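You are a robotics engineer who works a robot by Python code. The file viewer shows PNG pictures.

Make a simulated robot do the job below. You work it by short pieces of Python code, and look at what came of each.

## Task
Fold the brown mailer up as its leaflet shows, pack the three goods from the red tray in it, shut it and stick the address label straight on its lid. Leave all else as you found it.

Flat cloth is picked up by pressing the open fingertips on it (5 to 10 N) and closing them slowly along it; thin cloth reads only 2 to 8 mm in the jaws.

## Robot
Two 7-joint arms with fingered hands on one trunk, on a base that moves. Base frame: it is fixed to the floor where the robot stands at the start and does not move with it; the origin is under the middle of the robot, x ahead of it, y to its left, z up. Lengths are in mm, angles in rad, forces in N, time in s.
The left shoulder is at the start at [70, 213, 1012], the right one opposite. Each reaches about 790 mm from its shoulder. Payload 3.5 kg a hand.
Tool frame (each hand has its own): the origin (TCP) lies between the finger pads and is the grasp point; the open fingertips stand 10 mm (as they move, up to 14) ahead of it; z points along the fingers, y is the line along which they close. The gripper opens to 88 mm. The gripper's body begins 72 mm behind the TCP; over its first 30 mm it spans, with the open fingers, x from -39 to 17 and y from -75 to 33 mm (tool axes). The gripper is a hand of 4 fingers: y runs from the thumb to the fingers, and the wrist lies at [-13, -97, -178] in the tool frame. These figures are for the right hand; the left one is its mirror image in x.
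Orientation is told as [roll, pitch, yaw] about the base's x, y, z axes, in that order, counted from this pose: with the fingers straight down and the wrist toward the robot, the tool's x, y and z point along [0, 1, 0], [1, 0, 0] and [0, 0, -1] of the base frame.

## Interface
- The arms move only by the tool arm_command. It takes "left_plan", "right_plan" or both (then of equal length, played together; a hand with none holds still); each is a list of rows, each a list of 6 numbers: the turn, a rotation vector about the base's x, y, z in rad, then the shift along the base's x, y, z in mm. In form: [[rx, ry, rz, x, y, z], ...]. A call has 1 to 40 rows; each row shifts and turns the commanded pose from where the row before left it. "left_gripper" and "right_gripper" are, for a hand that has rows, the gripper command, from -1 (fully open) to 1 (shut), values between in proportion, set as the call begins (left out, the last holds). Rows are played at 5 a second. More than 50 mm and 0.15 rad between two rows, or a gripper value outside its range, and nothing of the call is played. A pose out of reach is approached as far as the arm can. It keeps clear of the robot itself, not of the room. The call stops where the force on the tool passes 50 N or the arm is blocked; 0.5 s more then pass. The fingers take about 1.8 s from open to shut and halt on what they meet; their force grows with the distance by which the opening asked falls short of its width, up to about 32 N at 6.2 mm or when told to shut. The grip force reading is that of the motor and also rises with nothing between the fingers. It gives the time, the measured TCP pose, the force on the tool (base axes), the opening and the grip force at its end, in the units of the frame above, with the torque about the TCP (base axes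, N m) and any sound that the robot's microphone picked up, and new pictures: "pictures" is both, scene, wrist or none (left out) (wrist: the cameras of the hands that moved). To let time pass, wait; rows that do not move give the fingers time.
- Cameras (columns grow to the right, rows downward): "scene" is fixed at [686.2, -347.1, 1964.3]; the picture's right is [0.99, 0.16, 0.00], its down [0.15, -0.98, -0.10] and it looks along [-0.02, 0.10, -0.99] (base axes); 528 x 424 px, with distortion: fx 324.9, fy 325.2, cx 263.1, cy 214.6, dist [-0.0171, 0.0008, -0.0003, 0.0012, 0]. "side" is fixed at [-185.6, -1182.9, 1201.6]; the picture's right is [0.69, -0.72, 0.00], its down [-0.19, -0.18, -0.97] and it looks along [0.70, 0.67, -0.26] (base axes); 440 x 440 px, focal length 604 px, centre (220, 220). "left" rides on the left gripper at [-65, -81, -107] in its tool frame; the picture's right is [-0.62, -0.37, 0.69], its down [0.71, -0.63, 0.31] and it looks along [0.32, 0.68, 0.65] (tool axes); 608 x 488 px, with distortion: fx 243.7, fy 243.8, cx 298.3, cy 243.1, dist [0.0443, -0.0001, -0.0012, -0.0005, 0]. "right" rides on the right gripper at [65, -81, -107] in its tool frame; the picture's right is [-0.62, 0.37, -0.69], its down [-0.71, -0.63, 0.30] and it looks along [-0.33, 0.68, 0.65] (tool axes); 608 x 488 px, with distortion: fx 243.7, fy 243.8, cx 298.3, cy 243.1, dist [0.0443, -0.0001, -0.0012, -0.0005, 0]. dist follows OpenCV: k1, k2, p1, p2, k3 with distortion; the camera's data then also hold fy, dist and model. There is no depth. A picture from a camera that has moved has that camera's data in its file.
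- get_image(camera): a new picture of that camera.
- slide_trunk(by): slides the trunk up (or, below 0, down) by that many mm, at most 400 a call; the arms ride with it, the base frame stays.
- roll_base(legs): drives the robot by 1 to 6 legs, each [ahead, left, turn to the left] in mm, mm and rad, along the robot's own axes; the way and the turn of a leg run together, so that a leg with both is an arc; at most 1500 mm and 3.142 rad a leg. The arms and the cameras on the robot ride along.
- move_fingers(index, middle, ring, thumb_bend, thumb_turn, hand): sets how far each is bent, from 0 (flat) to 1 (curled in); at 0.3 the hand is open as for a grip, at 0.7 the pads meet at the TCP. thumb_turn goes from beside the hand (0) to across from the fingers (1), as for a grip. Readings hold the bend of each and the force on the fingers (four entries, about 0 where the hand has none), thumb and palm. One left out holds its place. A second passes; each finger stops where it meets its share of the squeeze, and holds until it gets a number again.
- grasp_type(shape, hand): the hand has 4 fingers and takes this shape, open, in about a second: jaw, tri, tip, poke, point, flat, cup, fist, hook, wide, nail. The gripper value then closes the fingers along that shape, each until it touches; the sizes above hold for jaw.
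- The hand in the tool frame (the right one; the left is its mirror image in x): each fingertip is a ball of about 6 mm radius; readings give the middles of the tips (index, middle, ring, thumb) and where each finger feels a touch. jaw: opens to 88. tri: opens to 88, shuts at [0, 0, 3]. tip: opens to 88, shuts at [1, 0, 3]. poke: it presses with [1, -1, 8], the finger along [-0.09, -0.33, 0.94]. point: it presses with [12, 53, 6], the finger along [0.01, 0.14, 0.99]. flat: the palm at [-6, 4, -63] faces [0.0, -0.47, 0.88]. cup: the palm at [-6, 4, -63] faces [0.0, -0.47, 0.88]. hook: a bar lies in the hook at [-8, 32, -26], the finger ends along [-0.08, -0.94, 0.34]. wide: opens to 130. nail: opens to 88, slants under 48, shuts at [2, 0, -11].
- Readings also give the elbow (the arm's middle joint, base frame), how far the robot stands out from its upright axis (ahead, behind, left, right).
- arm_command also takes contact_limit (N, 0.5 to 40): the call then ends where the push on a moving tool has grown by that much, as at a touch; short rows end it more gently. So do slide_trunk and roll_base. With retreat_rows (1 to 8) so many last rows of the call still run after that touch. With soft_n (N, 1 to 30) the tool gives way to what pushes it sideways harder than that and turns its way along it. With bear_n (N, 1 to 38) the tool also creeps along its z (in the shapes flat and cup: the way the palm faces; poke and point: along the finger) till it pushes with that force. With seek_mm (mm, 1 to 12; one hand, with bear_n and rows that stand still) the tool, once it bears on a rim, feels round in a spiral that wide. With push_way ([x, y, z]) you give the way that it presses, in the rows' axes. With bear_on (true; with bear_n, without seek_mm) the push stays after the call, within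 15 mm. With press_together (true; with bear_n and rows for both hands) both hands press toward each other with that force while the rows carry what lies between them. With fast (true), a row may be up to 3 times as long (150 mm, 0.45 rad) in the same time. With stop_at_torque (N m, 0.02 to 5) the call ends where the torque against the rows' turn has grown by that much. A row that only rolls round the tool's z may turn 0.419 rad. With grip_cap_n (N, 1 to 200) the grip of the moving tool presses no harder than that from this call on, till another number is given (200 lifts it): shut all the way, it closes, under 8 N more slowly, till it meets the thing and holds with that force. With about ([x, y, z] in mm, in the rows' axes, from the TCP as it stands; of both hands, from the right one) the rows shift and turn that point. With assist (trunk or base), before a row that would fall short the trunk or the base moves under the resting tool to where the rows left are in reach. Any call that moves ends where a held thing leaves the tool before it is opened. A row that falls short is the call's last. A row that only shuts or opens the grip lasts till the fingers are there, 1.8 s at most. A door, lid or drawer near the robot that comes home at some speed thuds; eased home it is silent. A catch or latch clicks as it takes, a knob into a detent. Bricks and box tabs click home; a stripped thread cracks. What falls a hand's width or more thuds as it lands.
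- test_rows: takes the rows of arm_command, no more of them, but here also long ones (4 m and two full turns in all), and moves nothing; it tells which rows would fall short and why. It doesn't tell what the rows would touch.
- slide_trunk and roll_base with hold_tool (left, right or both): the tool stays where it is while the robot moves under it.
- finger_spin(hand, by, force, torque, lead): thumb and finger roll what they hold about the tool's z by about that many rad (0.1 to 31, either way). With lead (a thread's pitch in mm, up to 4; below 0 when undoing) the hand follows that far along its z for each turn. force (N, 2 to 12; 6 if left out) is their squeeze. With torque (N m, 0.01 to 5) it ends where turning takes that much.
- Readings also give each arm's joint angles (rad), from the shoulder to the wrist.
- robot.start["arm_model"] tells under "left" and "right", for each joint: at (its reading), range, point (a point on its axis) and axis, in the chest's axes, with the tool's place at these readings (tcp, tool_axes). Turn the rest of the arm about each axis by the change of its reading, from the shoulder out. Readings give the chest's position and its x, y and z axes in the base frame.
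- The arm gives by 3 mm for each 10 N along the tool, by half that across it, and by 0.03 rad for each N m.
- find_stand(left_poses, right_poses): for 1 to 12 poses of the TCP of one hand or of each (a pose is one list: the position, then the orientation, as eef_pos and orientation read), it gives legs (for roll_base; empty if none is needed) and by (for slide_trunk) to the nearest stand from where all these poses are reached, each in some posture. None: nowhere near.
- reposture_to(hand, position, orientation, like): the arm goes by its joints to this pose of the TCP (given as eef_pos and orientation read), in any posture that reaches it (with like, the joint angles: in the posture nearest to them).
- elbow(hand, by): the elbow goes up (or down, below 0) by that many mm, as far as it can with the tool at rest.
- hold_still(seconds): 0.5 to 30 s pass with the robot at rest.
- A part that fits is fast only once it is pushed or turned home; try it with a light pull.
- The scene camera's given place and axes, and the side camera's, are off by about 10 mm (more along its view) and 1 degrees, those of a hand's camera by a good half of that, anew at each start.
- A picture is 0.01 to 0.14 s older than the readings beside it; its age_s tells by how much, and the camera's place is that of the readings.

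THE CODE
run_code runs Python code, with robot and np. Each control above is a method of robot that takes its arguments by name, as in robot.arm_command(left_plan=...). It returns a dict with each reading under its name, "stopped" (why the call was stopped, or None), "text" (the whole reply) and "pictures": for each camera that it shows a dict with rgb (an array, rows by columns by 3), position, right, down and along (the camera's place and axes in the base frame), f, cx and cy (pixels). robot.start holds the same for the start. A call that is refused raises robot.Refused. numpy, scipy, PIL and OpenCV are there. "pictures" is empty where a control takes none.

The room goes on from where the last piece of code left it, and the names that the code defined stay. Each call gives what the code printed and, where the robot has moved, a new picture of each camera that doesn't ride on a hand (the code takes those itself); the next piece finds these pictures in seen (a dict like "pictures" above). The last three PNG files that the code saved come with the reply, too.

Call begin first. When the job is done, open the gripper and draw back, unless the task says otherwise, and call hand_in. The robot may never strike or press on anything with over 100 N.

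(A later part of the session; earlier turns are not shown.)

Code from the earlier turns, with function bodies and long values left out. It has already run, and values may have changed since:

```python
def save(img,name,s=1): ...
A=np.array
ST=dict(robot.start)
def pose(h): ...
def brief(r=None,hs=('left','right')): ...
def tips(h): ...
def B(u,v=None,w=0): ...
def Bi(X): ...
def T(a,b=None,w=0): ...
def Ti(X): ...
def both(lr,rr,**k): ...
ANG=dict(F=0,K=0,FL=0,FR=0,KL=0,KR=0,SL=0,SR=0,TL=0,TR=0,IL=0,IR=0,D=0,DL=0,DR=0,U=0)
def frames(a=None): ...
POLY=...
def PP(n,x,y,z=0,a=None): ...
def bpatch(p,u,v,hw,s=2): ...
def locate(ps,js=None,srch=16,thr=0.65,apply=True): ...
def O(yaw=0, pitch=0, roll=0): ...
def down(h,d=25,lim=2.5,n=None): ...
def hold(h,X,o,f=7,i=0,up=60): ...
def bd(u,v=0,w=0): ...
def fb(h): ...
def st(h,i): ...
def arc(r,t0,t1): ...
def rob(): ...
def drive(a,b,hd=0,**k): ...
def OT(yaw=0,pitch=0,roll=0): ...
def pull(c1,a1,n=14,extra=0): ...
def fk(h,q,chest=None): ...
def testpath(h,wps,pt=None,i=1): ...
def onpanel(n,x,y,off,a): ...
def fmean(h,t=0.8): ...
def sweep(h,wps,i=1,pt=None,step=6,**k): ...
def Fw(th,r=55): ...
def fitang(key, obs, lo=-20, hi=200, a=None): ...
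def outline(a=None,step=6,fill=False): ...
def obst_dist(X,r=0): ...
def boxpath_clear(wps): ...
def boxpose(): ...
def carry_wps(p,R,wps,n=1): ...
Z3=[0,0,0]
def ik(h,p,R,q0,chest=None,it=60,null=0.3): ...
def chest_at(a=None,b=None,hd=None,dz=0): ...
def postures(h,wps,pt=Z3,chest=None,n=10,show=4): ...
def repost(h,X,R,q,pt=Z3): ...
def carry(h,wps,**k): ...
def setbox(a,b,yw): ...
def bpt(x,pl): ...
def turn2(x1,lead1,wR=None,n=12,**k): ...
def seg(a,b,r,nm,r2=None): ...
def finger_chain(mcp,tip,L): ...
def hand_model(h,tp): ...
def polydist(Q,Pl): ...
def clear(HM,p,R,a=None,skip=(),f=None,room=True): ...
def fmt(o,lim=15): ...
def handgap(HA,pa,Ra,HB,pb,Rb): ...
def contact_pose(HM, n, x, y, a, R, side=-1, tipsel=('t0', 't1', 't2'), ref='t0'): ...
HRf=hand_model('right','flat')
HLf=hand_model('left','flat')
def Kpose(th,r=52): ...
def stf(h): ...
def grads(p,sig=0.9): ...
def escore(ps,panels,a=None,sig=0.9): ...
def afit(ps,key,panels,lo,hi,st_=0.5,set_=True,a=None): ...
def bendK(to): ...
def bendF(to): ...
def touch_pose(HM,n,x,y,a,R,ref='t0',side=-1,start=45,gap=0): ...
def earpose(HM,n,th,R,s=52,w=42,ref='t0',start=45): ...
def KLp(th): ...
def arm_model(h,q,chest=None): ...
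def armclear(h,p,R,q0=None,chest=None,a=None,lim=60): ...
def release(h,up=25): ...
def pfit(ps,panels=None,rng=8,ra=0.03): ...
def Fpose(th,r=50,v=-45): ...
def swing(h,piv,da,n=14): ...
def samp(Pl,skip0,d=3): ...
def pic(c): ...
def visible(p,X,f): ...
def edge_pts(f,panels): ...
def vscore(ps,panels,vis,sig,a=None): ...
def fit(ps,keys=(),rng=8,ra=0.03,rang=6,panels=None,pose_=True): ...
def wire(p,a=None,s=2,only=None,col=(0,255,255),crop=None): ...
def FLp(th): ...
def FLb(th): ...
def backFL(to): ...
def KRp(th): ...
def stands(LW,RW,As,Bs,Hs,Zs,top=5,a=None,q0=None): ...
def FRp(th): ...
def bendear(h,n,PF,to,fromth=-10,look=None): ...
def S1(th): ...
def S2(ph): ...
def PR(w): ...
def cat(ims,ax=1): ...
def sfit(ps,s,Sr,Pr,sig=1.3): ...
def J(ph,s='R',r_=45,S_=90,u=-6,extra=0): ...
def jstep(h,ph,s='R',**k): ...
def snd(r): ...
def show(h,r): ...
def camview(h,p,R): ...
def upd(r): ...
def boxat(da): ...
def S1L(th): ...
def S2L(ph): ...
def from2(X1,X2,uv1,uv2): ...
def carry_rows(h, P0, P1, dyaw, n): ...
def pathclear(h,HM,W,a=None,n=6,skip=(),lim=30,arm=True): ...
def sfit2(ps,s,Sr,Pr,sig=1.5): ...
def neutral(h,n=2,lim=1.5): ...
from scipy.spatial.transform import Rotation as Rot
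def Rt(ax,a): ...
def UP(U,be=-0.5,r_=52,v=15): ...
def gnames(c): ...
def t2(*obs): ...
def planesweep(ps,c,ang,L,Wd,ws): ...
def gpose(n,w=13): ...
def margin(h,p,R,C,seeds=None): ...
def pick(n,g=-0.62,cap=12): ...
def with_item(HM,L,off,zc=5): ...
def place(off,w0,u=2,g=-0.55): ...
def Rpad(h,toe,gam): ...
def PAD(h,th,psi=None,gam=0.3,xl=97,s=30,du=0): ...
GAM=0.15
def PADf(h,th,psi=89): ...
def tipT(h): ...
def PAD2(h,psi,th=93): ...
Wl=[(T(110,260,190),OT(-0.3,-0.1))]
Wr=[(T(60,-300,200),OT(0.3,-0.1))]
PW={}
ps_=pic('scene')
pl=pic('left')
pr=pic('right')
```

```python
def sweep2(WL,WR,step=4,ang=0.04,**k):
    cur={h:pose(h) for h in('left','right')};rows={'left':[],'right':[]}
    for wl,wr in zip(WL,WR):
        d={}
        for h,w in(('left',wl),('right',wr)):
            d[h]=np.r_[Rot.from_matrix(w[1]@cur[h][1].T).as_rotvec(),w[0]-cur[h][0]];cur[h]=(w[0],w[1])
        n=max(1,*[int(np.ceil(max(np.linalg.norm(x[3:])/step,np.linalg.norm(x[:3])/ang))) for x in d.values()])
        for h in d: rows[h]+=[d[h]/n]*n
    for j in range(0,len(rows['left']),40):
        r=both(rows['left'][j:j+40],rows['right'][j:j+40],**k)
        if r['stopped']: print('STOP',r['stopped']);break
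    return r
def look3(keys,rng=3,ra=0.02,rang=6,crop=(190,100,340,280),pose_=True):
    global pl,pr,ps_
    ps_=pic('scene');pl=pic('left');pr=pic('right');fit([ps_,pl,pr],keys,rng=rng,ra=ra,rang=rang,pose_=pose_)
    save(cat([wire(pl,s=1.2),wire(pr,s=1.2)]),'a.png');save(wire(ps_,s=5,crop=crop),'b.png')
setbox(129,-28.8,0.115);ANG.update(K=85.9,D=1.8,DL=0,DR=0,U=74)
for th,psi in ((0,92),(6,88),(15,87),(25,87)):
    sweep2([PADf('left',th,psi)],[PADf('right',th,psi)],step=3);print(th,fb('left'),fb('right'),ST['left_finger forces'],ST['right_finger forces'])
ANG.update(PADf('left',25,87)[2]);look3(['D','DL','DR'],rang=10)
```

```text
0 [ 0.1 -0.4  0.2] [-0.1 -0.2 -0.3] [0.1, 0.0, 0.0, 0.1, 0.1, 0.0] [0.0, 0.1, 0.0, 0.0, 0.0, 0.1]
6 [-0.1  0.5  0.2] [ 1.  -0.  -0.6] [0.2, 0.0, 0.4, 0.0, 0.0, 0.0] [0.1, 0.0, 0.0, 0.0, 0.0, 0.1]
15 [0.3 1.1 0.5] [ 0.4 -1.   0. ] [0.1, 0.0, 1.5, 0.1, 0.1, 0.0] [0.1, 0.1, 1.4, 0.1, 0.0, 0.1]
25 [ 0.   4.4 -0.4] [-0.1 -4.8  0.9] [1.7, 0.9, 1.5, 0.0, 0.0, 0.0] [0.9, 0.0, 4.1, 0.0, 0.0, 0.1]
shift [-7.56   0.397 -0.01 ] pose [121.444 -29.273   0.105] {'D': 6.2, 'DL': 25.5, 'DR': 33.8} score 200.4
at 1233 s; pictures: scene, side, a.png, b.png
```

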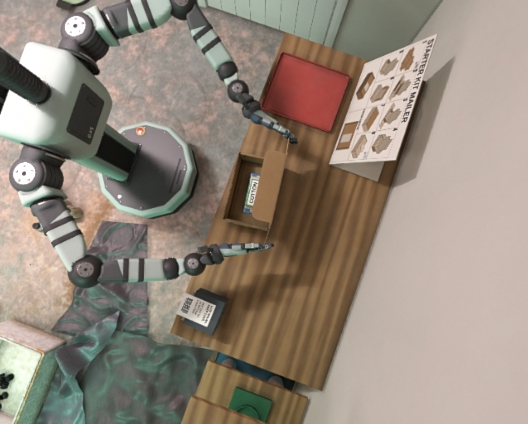

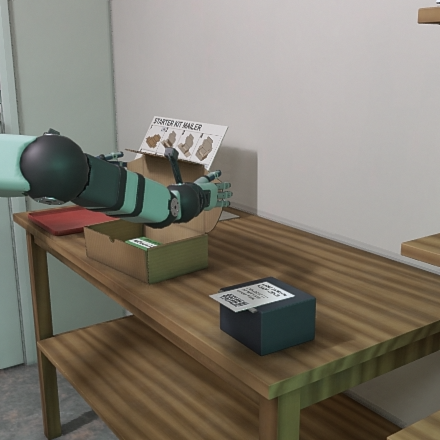

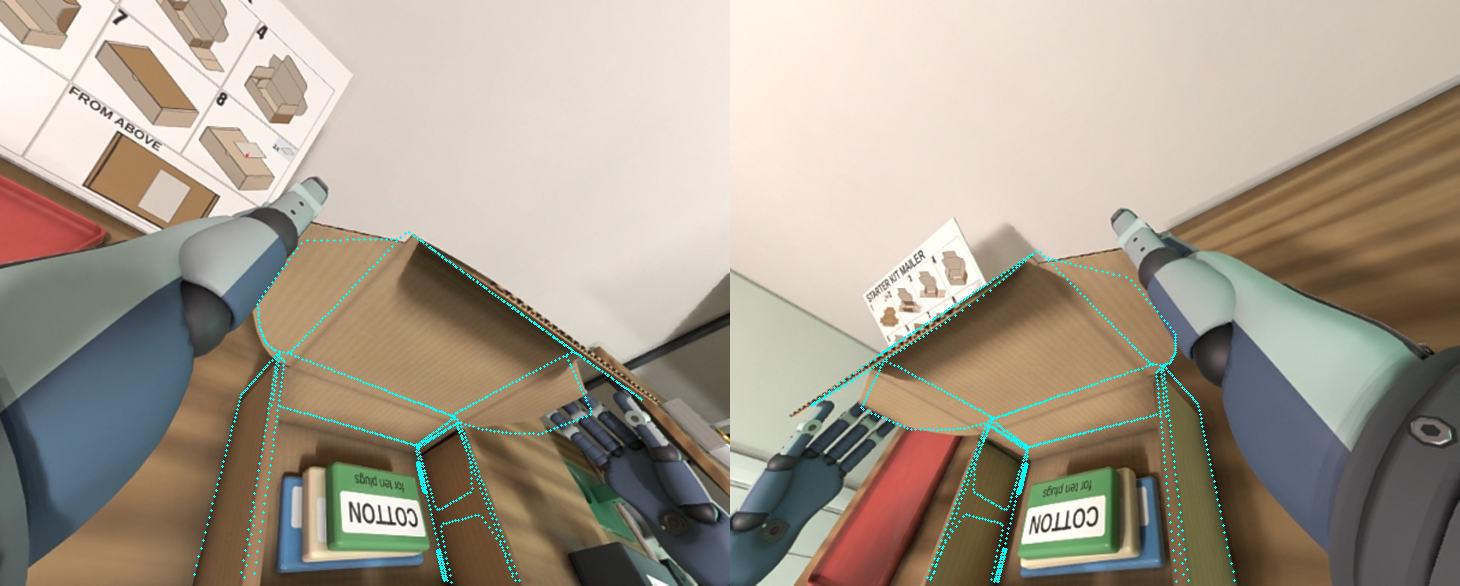

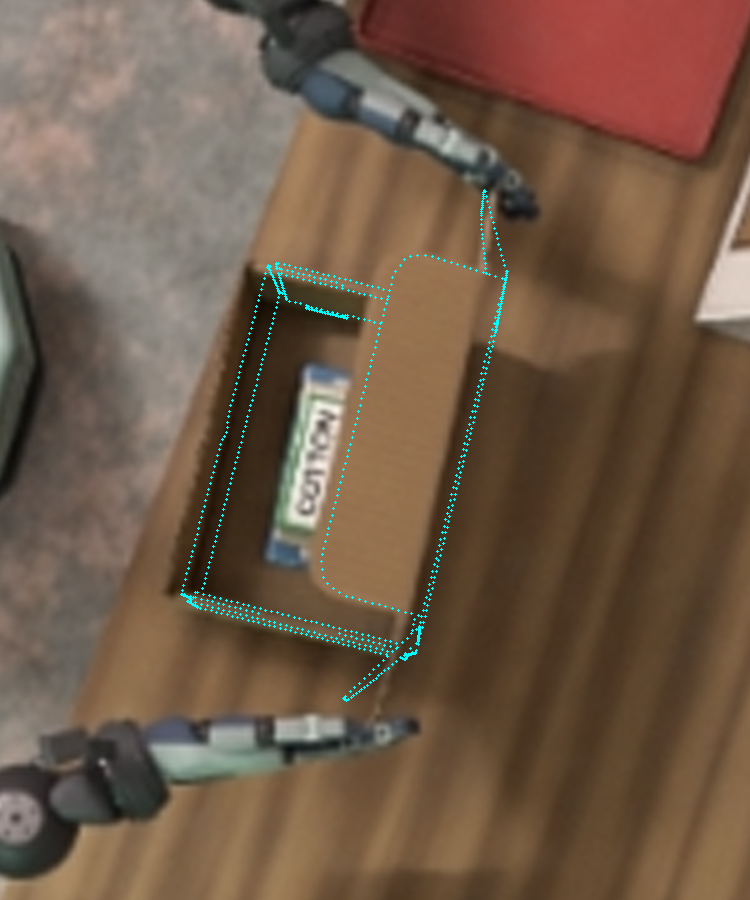

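```python
setbox(108,-30,0.11);ANG.update(D=5,DL=8,DR=8)
fit([ps_,pl,pr],['D','DL','DR'],rng=6,ra=0.03,rang=8);fit([ps_,pl,pr],['D','DL','DR','K','U'],rng=2,ra=0.01,rang=3)
save(cat([wire(pl,s=1.2),wire(pr,s=1.2)]),'a.png');save(wire(ps_,s=5,crop=(190,100,340,280)),'b.png')
print(Bi(tips('left')).round(),Bi(tips('right')).round())
```

```text
shift [ 1.32 -1.23  0.01] pose [109.447 -31.078   0.12 ] {'D': 4.1, 'DL': 9.8, 'DR': 8.8} score 242.5
shift [1.135 0.215 0.005] pose [110.548 -30.728   0.124] {'D': 4.3, 'DL': 9.8, 'DR': 10.4, 'K': 85.9, 'U': 73.8} score 241.3
[[ 93. 172. 190.]
 [100. 170. 168.]
 [ 89. 173. 152.]
 [ 60. 179. 219.]] [[  91. -171.  190.]
 [  98. -170.  168.]
 [  89. -175.  151.]
 [  59. -181.  218.]]
at 1233 s; pictures: a.png, b.png
```

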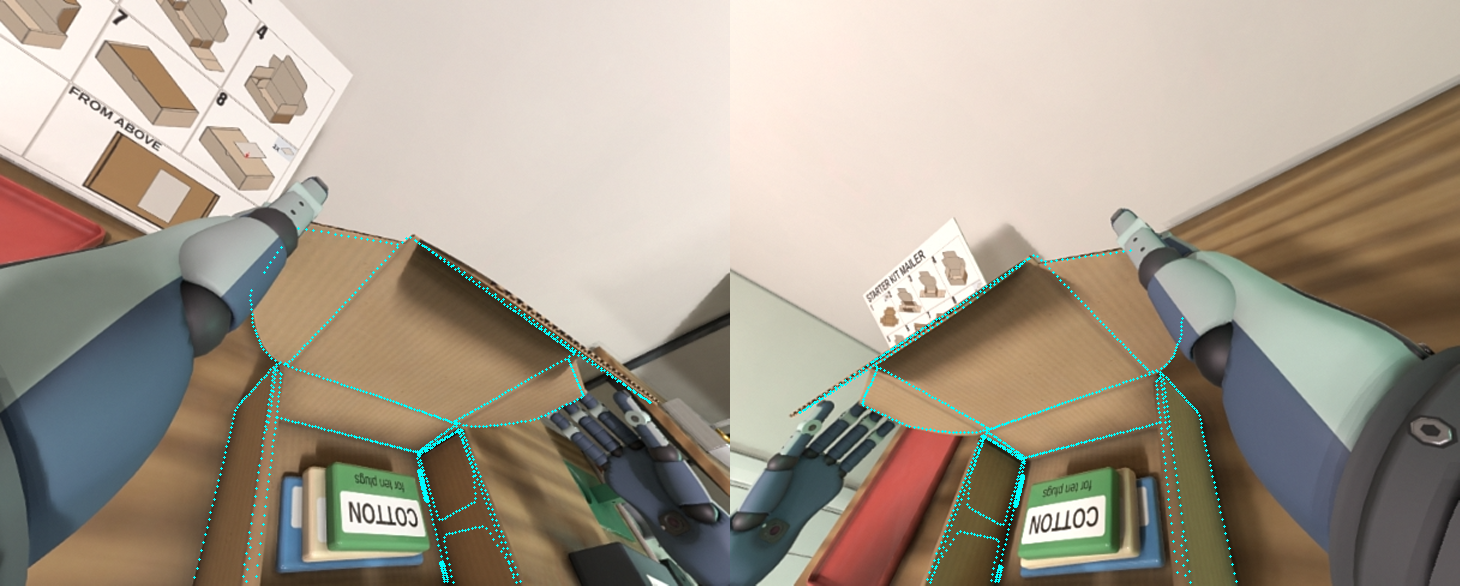

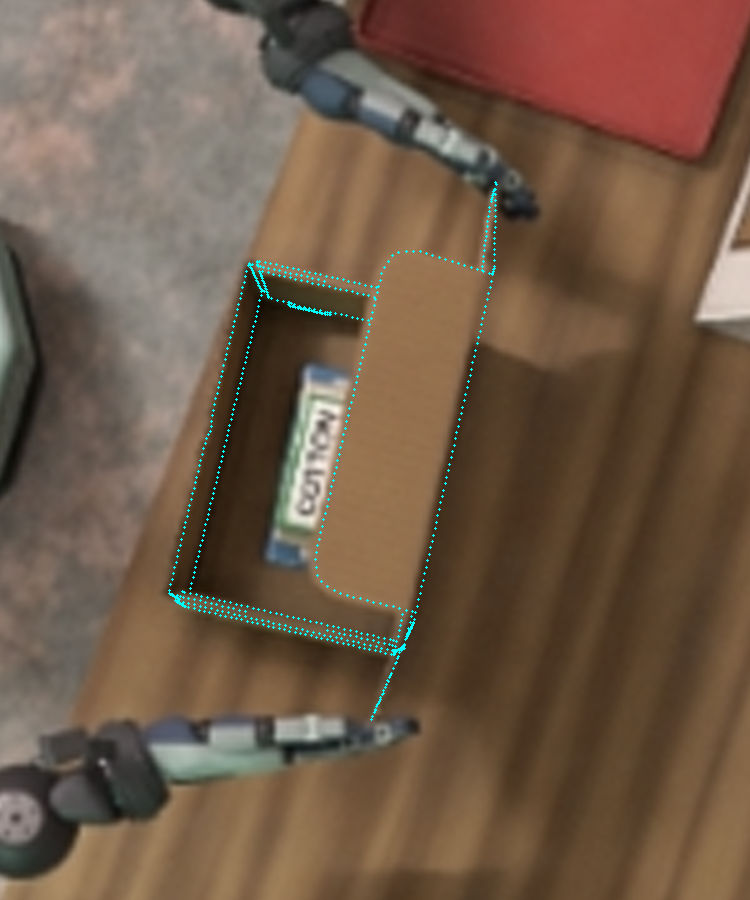

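```python
def PADu(h,th,psi=90,du=0):
    p,R,a=PADf(h,th,psi);return p+bd(du,0,0),R,a
for th,du in ((30,10),(38,10),(46,10)):
    sweep2([PADu('left',th,90,du)],[PADu('right',th,90,du)],step=2.5);print(th,fb('left'),fb('right'),ST['left_finger forces'],ST['right_finger forces'])
    if max(np.abs(fb('left')).max(),np.abs(fb('right')).max())>12: break
ANG.update(DL=th-5,DR=th-5);look3(['D','DL','DR'],rng=7,rang=10)
print(Bi(tips('left')).round(),Bi(tips('right')).round())
```

```text
30 [ 0.4  7.6 -1.4] [-0.3 -7.1 -0.5] [3.1, 0.0, 3.6, 0.0, 0.0, 0.1] [3.5, 1.5, 1.8, 0.1, 0.0, 0.0]
38 [-0.9  4.3 -0.1] [-0.2 -4.3  0.6] [0.8, 0.0, 2.9, 0.0, 0.0, 0.0] [1.1, 2.5, 0.1, 0.0, 0.0, 0.1]
46 [-0.   1.6 -0.1] [ 0.1 -2.4  0.4] [2.3, 0.0, 0.0, 0.1, 0.0, 0.0] [1.1, 0.1, 1.2, 0.0, 0.1, 0.1]
shift [-2.205  0.823  0.024] pose [108.258 -30.186   0.149] {'D': 3.7, 'DL': 51.2, 'DR': 34.3} score 217.8
[[ 77. 150. 192.]
 [ 85. 153. 171.]
 [ 74. 154. 154.]
 [ 43. 159. 221.]] [[  71. -162.  190.]
 [  77. -159.  170.]
 [  67. -161.  153.]
 [  37. -165.  220.]]
at 1236 s; pictures: scene, side, a.png, b.png
```

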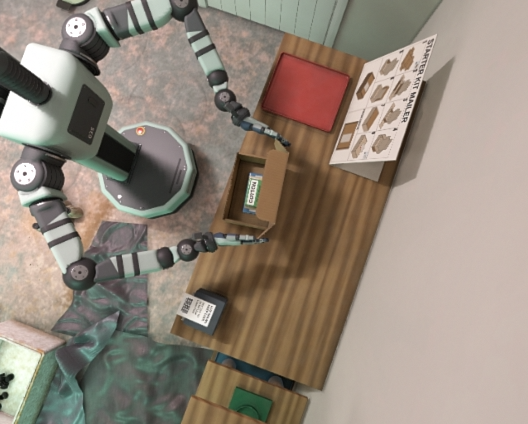

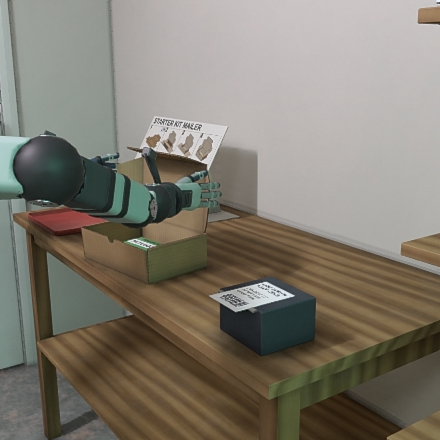

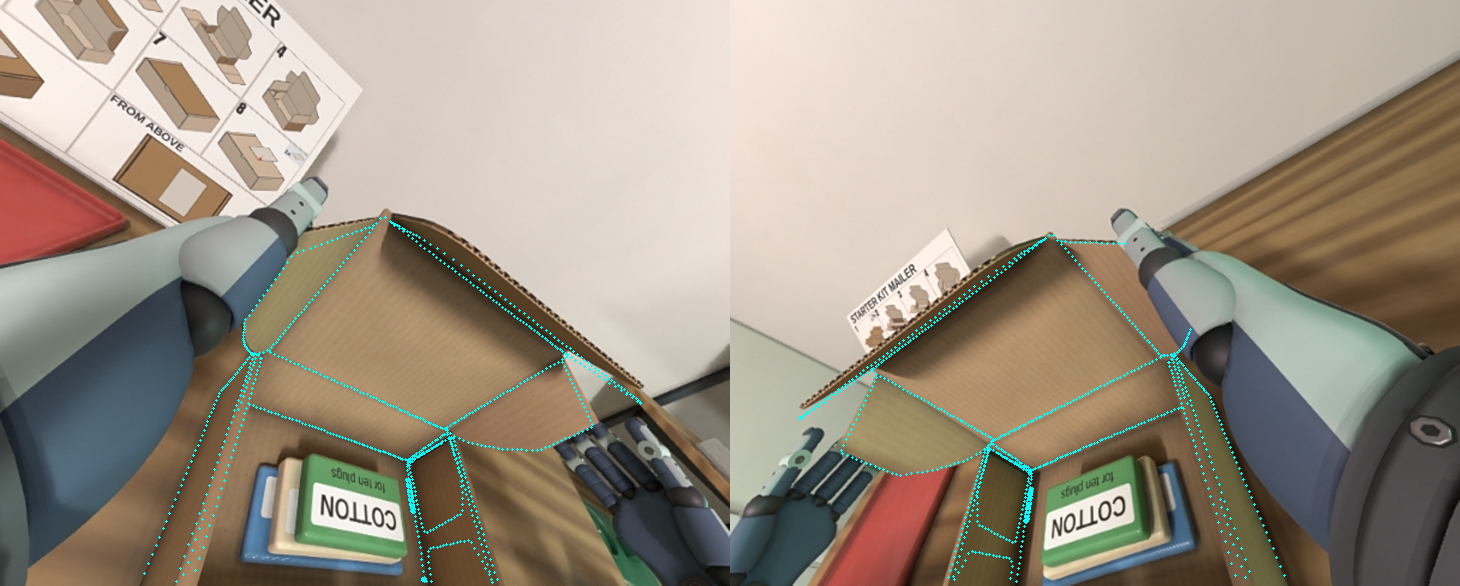

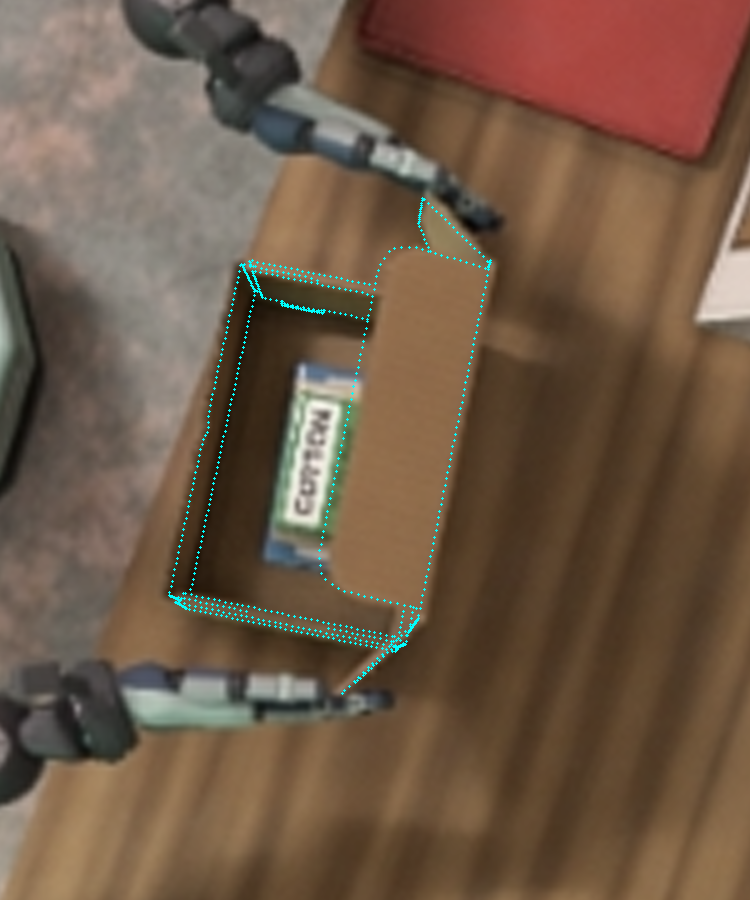

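```python
for th,du in ((56,14),(64,12),(72,10)):
    sweep2([PADu('left',th,90,du+4)],[PADu('right',th,90,du-3)],step=2.5);print(th,fb('left'),fb('right'),ST['left_finger forces'],ST['right_finger forces'])
    if max(np.abs(fb('left')).max(),np.abs(fb('right')).max())>12: break
ANG.update(DL=th,DR=th);look3(['D','DL','DR'],rng=5,ra=0.03,rang=10)
print(Bi(tips('left')).round(),Bi(tips('right')).round())
```

```text
56 [-1.2  3.5 -0.2] [-0.  -1.7  0.5] [1.2, 0.1, 1.7, 0.1, 0.1, 0.0] [2.4, 0.0, 0.0, 0.0, 0.0, 0.0]
64 [-0.6  2.6 -0.4] [ 0.9 -2.7 -0.3] [0.6, 0.1, 1.6, 0.0, 0.0, 0.0] [1.3, 0.1, 0.7, 0.0, 0.1, 0.0]
72 [-0.6  1.6 -0.8] [ 0.1 -0.6  0.4] [1.8, 0.0, 0.0, 0.0, 0.0, 0.0] [0.5, 0.0, 1.3, 0.0, 0.0, 0.0]
shift [-1.1    2.125  0.007] pose [106.855 -28.248   0.156] {'D': 0.9, 'DL': 78.9, 'DR': 66.2} score 193.9
[[ 66. 135. 191.]
 [ 73. 134. 170.]
 [ 61. 135. 154.]
 [ 31. 135. 221.]] [[  54. -140.  191.]
 [  60. -139.  171.]
 [  50. -140.  154.]
 [  20. -141.  221.]]
at 1241 s; pictures: scene, side, a.png, b.png
```

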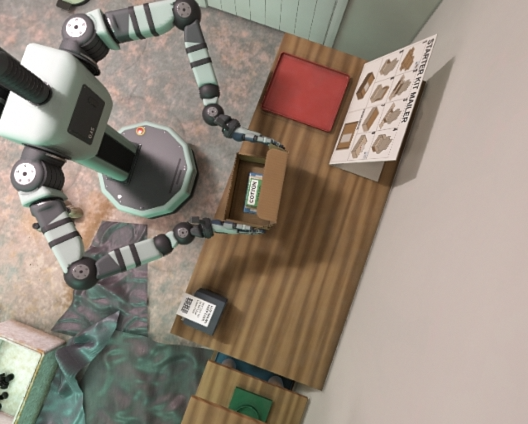

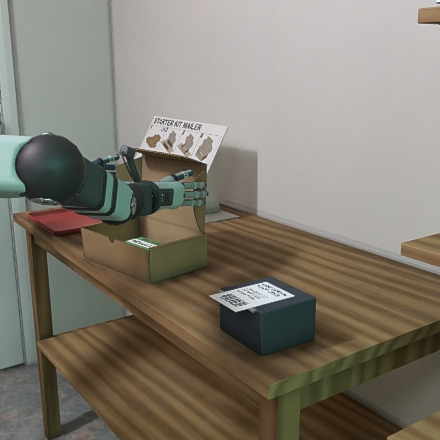

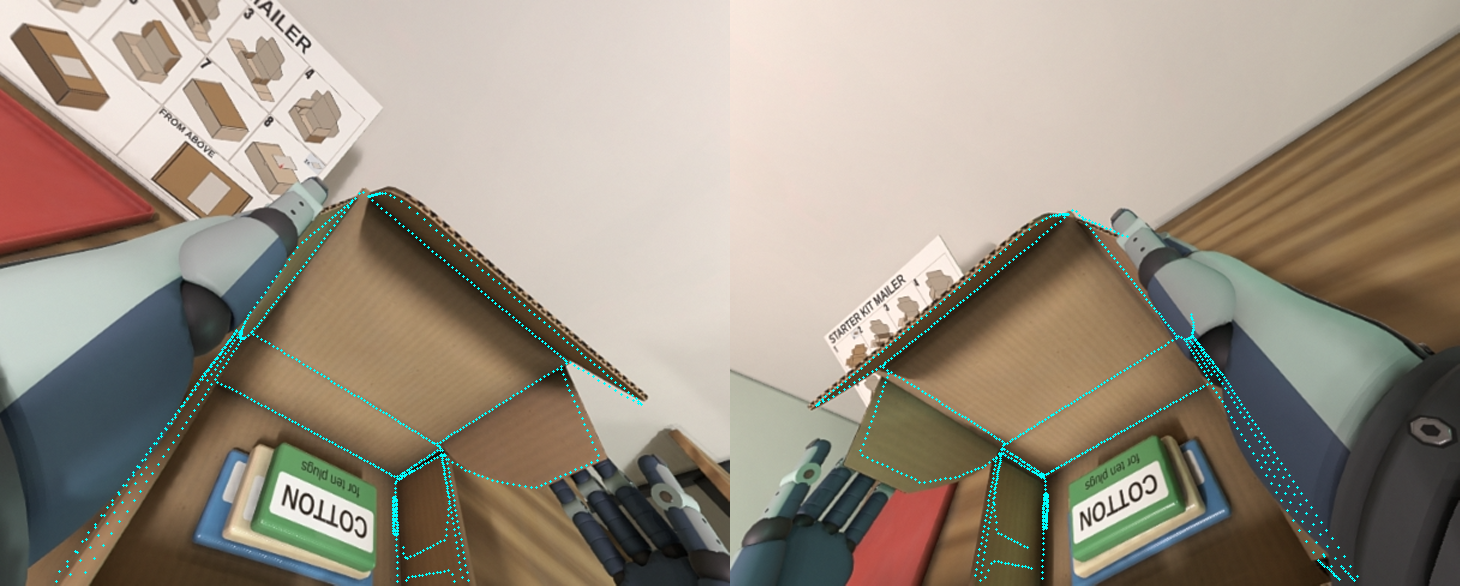

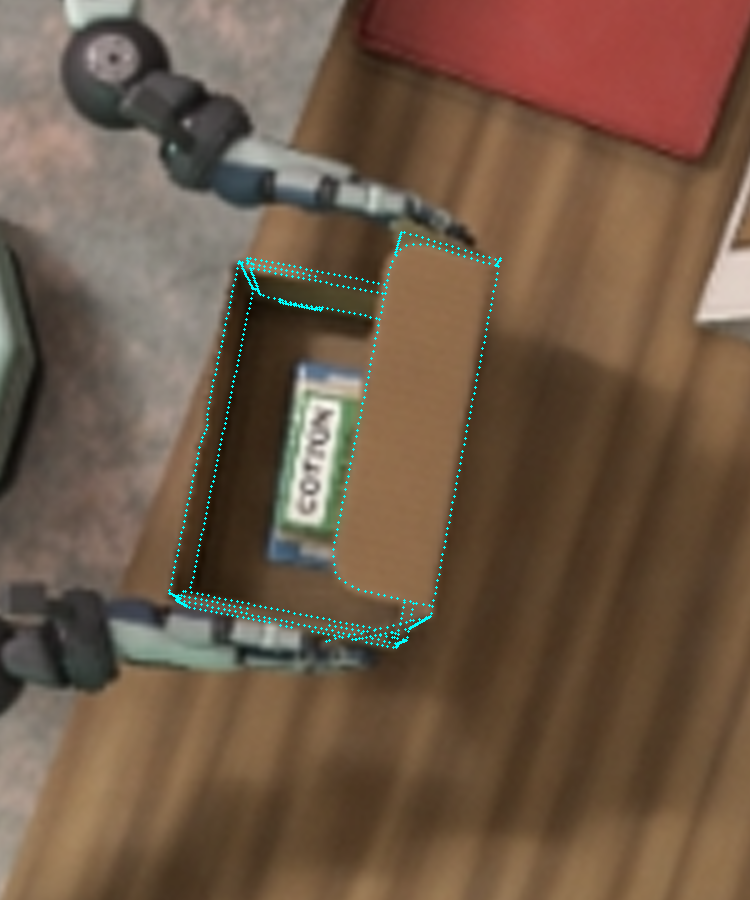

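```python
def TIPW(h,u,v,w,gam=GAM,toe=0):
    sg=1 if h=='left' else -1;R=Rpad(h,toe,gam);return B(u,sg*v,w)-R@tipT(h),R
for u,v in ((68,129),(67,122),(67,118)):
    sweep2([TIPW('left',u,v,170)],[TIPW('right',u,v,170)],step=2);print(v,fb('left'),fb('right'),ST['left_finger forces'],ST['right_finger forces'])
ANG.update(DL=88,DR=88);look3(['D','DL','DR'],rng=4,ra=0.03,rang=8)
print(Bi(tips('left')).round(),Bi(tips('right')).round())
```

```text
129 [1.5 2.3 0. ] [ 0.3 -1.6 -0.6] [1.3, 0.1, 0.8, 0.1, 0.0, 0.0] [0.9, 0.0, 0.6, 0.0, 0.0, 0.0]
122 [ 0.5  2.3 -0.1] [ 0.5 -1.2 -0.1] [2.0, 0.0, 0.0, 0.0, 0.0, 0.0] [0.0, 0.1, 2.1, 0.0, 0.0, 0.0]
118 [-0.1  3.2  0.7] [-0.5 -2.3 -1.1] [0.6, 0.9, 1.7, 0.1, 0.0, 0.0] [1.3, 1.3, 0.0, 0.1, 0.0, 0.0]
shift [ 0.72 -3.49  0.02] pose [108.108 -31.584   0.175] {'D': 0.4, 'DL': 89.8, 'DR': 94.2} score 183.4
[[ 59. 124. 190.]
 [ 67. 122. 170.]
 [ 55. 123. 153.]
 [ 25. 122. 220.]] [[  57. -117.  190.]
 [  63. -117.  171.]
 [  53. -119.  153.]
 [  23. -115.  221.]]
at 1246 s; pictures: scene, side, a.png, b.png
```

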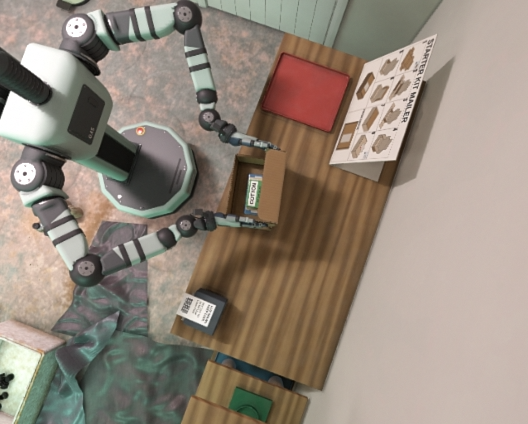

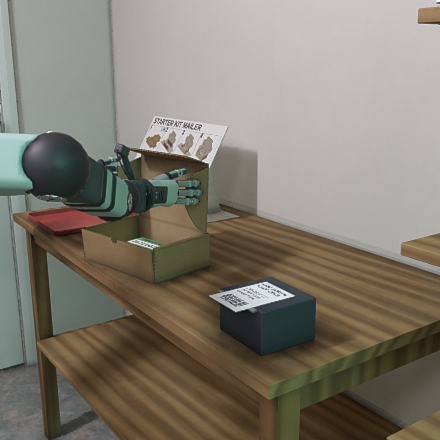

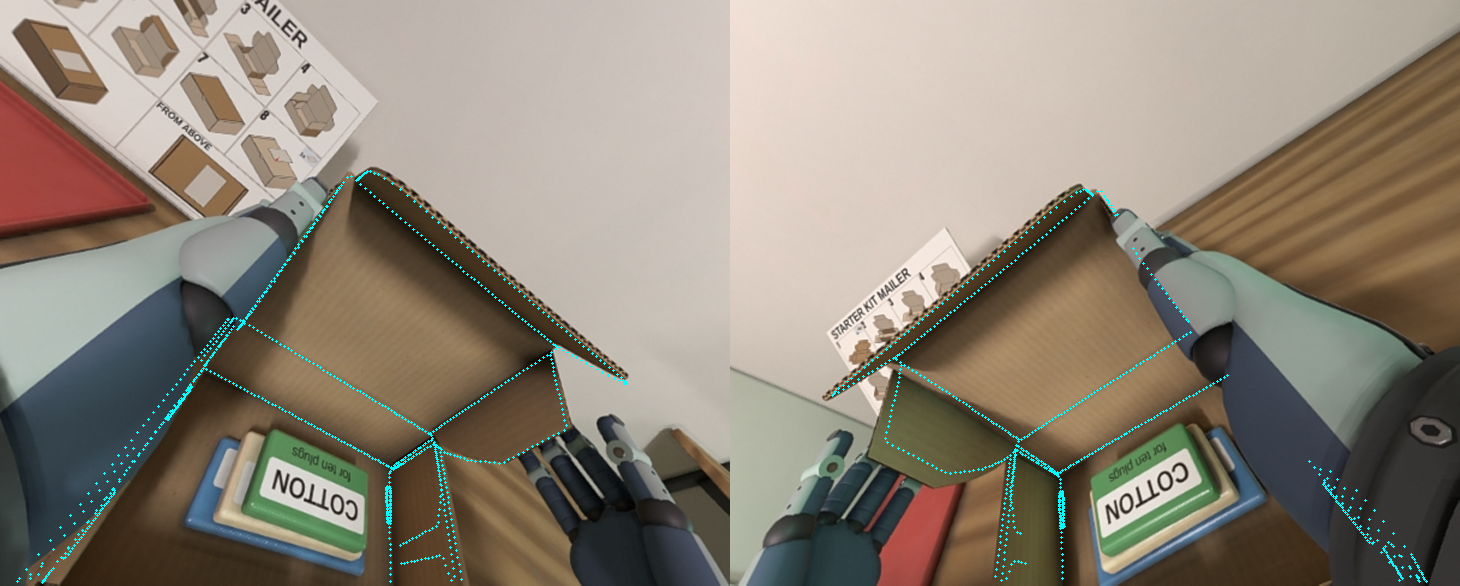

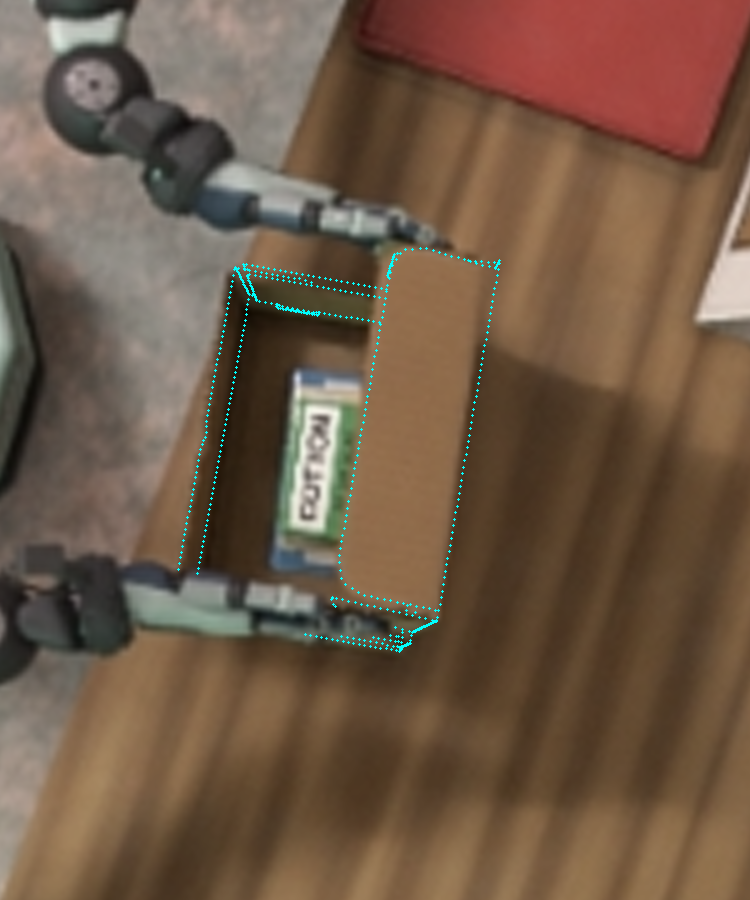

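```python
ANG.update(DL=82);fit([pl,pr],['DL'],pose_=False,rang=4)
def PAD3(h,th,psi,toe,gam,over=14,xl=90,sq=0):
    sg=1 if h=='left' else -1;n='DL' if h=='left' else 'DR';HM=HLf if h=='left' else HRf
    a=dict(DL=th,DR=th,D=180-psi-ANG['K']);f=frames(a)[n]
    Qp=Rot.from_rotvec(bd(0,1,0)*gam).as_matrix()
    R=Qp@Rpad(h,toe,0)
    C=(f@A([0,-sg*xl,0,1.]))[:3];ref=tipT(h)-A([0,0.79,0.61])*over
    p=C+bd(0,sg*90,0)-R@ref;Pw=HM[0]@R.T;dv=bd(0,-sg,0)
    for k in range(80):
        Q=(p+Pw-f[:3,3])@f[:3,:3];D_=polydist(Q,POLY[n])-HM[1]-1;d=D_.min()
        if d<0.05: break
        p=p+dv*d*0.8
    near=Q[:,0]<20
    return p+dv*sq,R,a,(round(D_[near].min(),1),round(D_[~near].min(),1))
for toe in(-0.15,-0.2,-0.25):
    w=PAD3('left',94,92,toe,0.3);print(toe,w[3],Bi(w[0]+w[1]@tipT('left')).round(),fmt(clear(HLf,*w[:3]),20))
for psi,gam in((80,0.2),(65,0.1),(52,0.05),(42,0.05)):
    w=PAD3('left',94,psi,-0.2,gam);wr=PAD3('right',94,psi,-0.2,gam);print(psi,w[3],Bi(w[0]+w[1]@tipT('left')).round(),fmt(clear(HLf,*w[:3]),20),handgap(HLf,*w[:2],HRf,*wr[:2]),armclear('left',*w[:2]),armclear('right',*wr[:2]))
```

```text
shift [0. 0. 0.] pose [108.108 -31.584   0.175] {'DL': 78.0} score 111.1
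-0.15 (np.float64(3.5), np.float64(0.0)) [100. 125. 159.] DL:0(t3) D:4(f0) U:13(t3)
-0.2 (np.float64(4.8), np.float64(0.0)) [100. 128. 159.] DL:0(t3) D:5(f0) U:13(t3)
-0.25 (np.float64(5.6), np.float64(0.0)) [100. 130. 159.] DL:0(t3) D:6(f0) U:13(th)
80 (np.float64(0.0), np.float64(1.8)) [ 82. 128. 159.] DL:0(t3) D:5(f0) U:9(th) (141, np.str_('cam'), np.str_('cam')) err 0 margin 0.85  err 0 margin 0.87 
65 (np.float64(0.0), np.float64(3.9)) [ 60. 129. 153.] DL:0(t3) U:1(th) D:2(t3) (143, np.str_('cam'), np.str_('cam')) err 0 margin 0.82  err 0 margin 0.81 
52 (np.float64(0.0), np.float64(4.6)) [ 42. 129. 143.] D:-0(t3) DL:0(t3) U:2(th) (144, np.str_('cam'), np.str_('cam')) err 0 margin 0.67  err 0 margin 0.78 
42 (np.float64(0.0), np.float64(0.6)) [ 31. 125. 132.] D:-5(th) U:-1(palm) DL:0(f0) (136, np.str_('cam'), np.str_('cam')) err 0 margin 0.58  err 0 margin 0.75
at 1246 s; pictures: none, as the robot has not moved
```

```python
sweep2([TIPW('left',70,140,170),TIPW('left',76,160,170),TIPW('left',68,172,172)],[TIPW('right',68,135,170),TIPW('right',76,158,170),TIPW('right',85,170,172)],step=4);print(fb('left'),fb('right'))
ANG.update(DL=42,DR=56);look3(['D','DL','DR'],rng=4,ra=0.03,rang=9)
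```

```text
[ 0.  -0.1  1. ] [-0.3  0.2  0.2]
shift [-0.23  -1.1    0.023] pose [108.073 -32.707   0.198] {'D': 1.4, 'DL': 38.4, 'DR': 63.3} score 209.7
at 1249 s; pictures: scene, side, a.png, b.png
```

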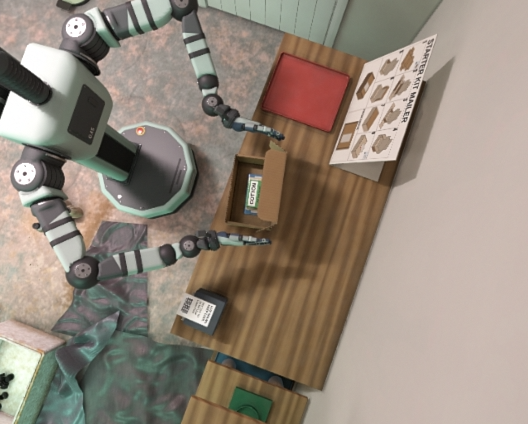

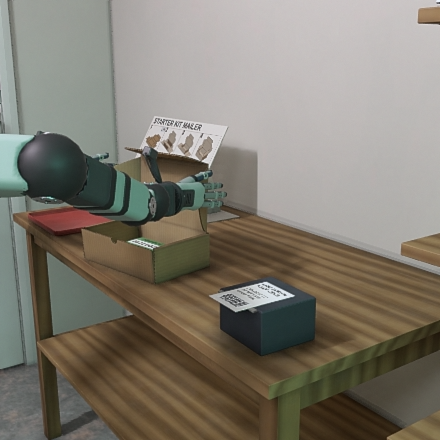

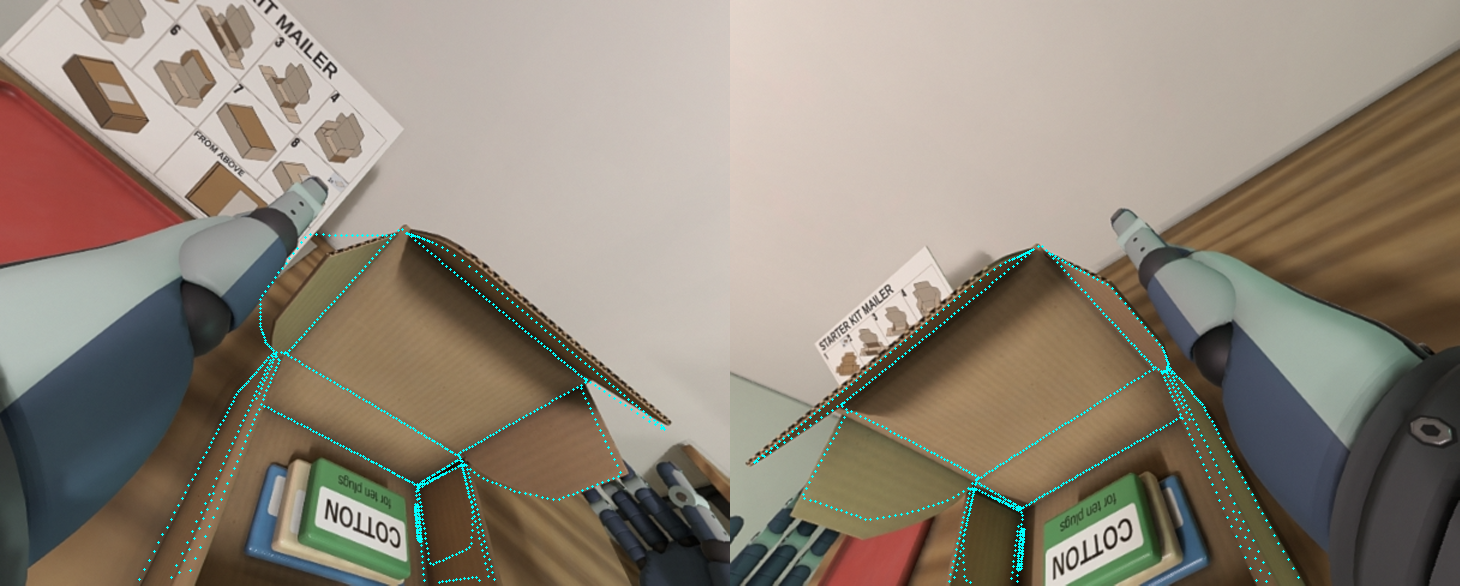

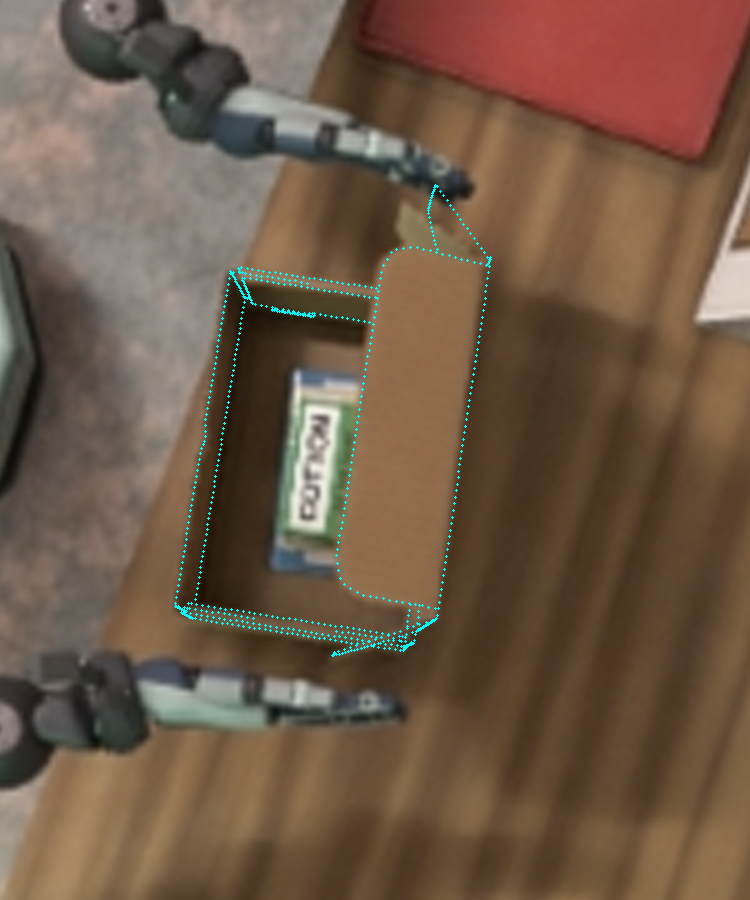

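```python
ANG.update(DL=58);fit([pl,ps_],['DL'],pose_=False,rang=6)
save(cat([wire(pl,s=2.5,crop=(190,170,420,330)),wire(pr,s=2.5,crop=(0,300,260,488))]),'a.png');save(wire(ps_,s=7,crop=(240,120,310,190)),'b.png')
print(POLY['DL'],POLY['DR'])
```

```text
shift [0. 0. 0.] pose [108.073 -32.707   0.198] {'DL': 56.9} score 145.0
[[   0.   -2.]
 [  15.   -5.]
 [  30.  -17.]
 [  48.  -40.]
 [  63.  -68.]
 [  63. -123.]
 [   0. -145.]] [[  0.   2.]
 [ 15.   5.]
 [ 30.  17.]
 [ 48.  40.]
 [ 63.  68.]
 [ 63. 123.]
 [  0. 145.]]
at 1249 s; pictures: a.png, b.png
```

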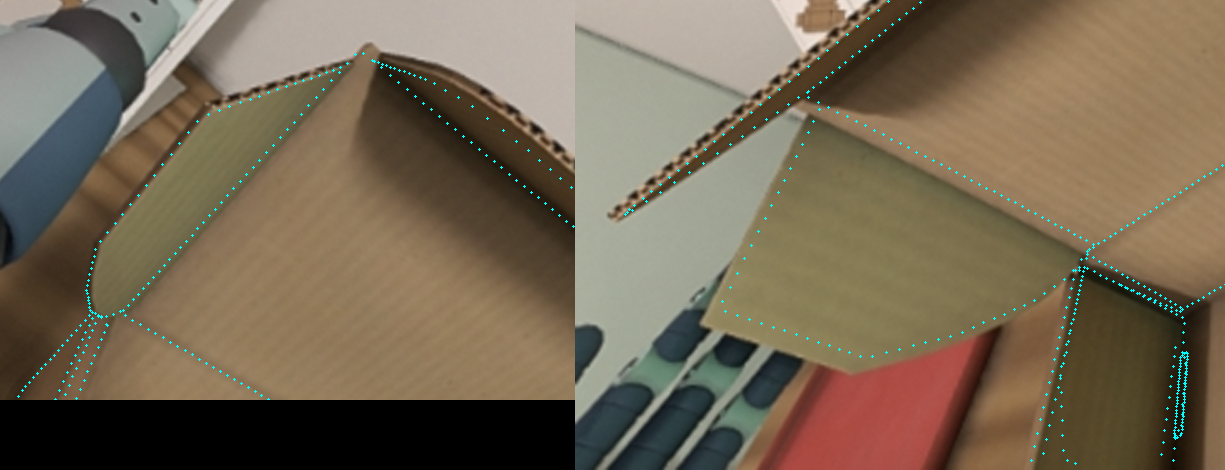

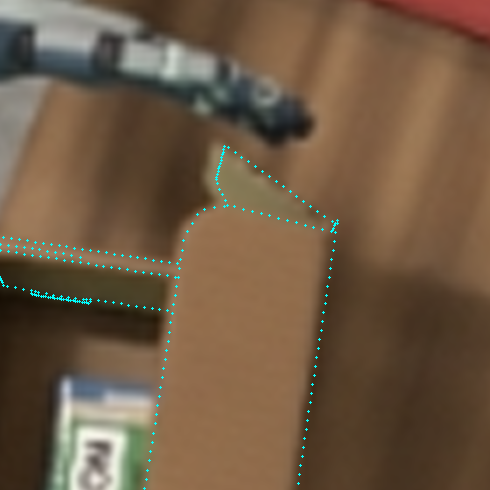

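```python
ANG.update(DL=60,DR=62);fit([pl,pr,ps_],['D','DL','DR','U','F'],rng=2.5,ra=0.025,rang=3)
ub=Bi(PP('D',98,0))[0];print('lid u',ub)
for du,v in ((-8,150),(-11,135),(-14,125),(-15,119),(-15,115.5)):
    sweep2([TIPW('left',ub+du,v,171,toe=0.04)],[TIPW('right',ub+du,v,171,toe=0.04)],step=2.5);print(v,fb('left'),fb('right'),ST['left_finger forces'],ST['right_finger forces'])
ANG.update(DL=92,DR=92);look3(['D'],rng=3,ra=0.02,rang=4)
print(Bi(tips('left')).round(),Bi(tips('right')).round())
def flapang():
    fit([pl,ps_],['DL'],pose_=False,rang=6);fit([pr,ps_],['DR'],pose_=False,rang=6)
flapang()
save(cat([wire(pl,s=2.5,crop=(150,120,420,330)),wire(pr,s=2.5,crop=(188,120,458,330))]),'c.png')
```

```text
shift [ 1.2   -1.012  0.017] pose [109.449 -33.463   0.215] {'D': 2.9, 'DL': 56.9, 'DR': 63.3, 'U': 69.3, 'F': 87.3} score 218.7
lid u 85.6146699927449
150 [ 0.5 -0.1  0.2] [ 0.3 -0.3 -0.3] [0.0, 0.1, 0.1, 0.1, 0.1, 0.2] [0.1, 0.0, 0.0, 0.0, 0.1, 0.0]
135 [ 1.2 -0.4  0.5] [-0.6  0.1 -0.2] [0.6, 0.0, 0.0, 0.0, 0.0, 0.0] [0.0, 0.0, 0.2, 0.1, 0.0, 0.1]
125 [ 0.3  1.2 -0.5] [ 0.3 -0.8  0.7] [0.8, 0.0, 0.7, 0.0, 0.0, 0.0] [0.8, 0.0, 0.0, 0.0, 0.0, 0.1]
119 [0.1 4.  0.4] [ 0.3 -2.7  0.4] [1.6, 0.1, 1.4, 0.0, 0.1, 0.1] [1.1, 0.9, 0.8, 0.1, 0.0, 0.1]
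115.5 [-0.4  2.   0. ] [-0.7 -5.1  0.8] [1.5, 0.8, 0.7, 0.1, 0.0, 0.1] [1.0, 1.4, 1.3, 0.0, 0.1, 0.1]
shift [ 0.443 -1.56  -0.005] pose [110.214 -34.893   0.21 ] {'D': 1.2} score 179.5
[[ 63. 117. 193.]
 [ 71. 119. 171.]
 [ 60. 118. 155.]
 [ 29. 119. 222.]] [[  62. -115.  191.]
 [  69. -114.  171.]
 [  59. -114.  154.]
 [  28. -116.  220.]]
shift [0. 0. 0.] pose [110.214 -34.893   0.21 ] {'DL': 93.0} score 131.3
shift [0. 0. 0.] pose [110.214 -34.893   0.21 ] {'DR': 96.9} score 115.8
at 1257 s; pictures: scene, side, a.png, b.png, c.png
```

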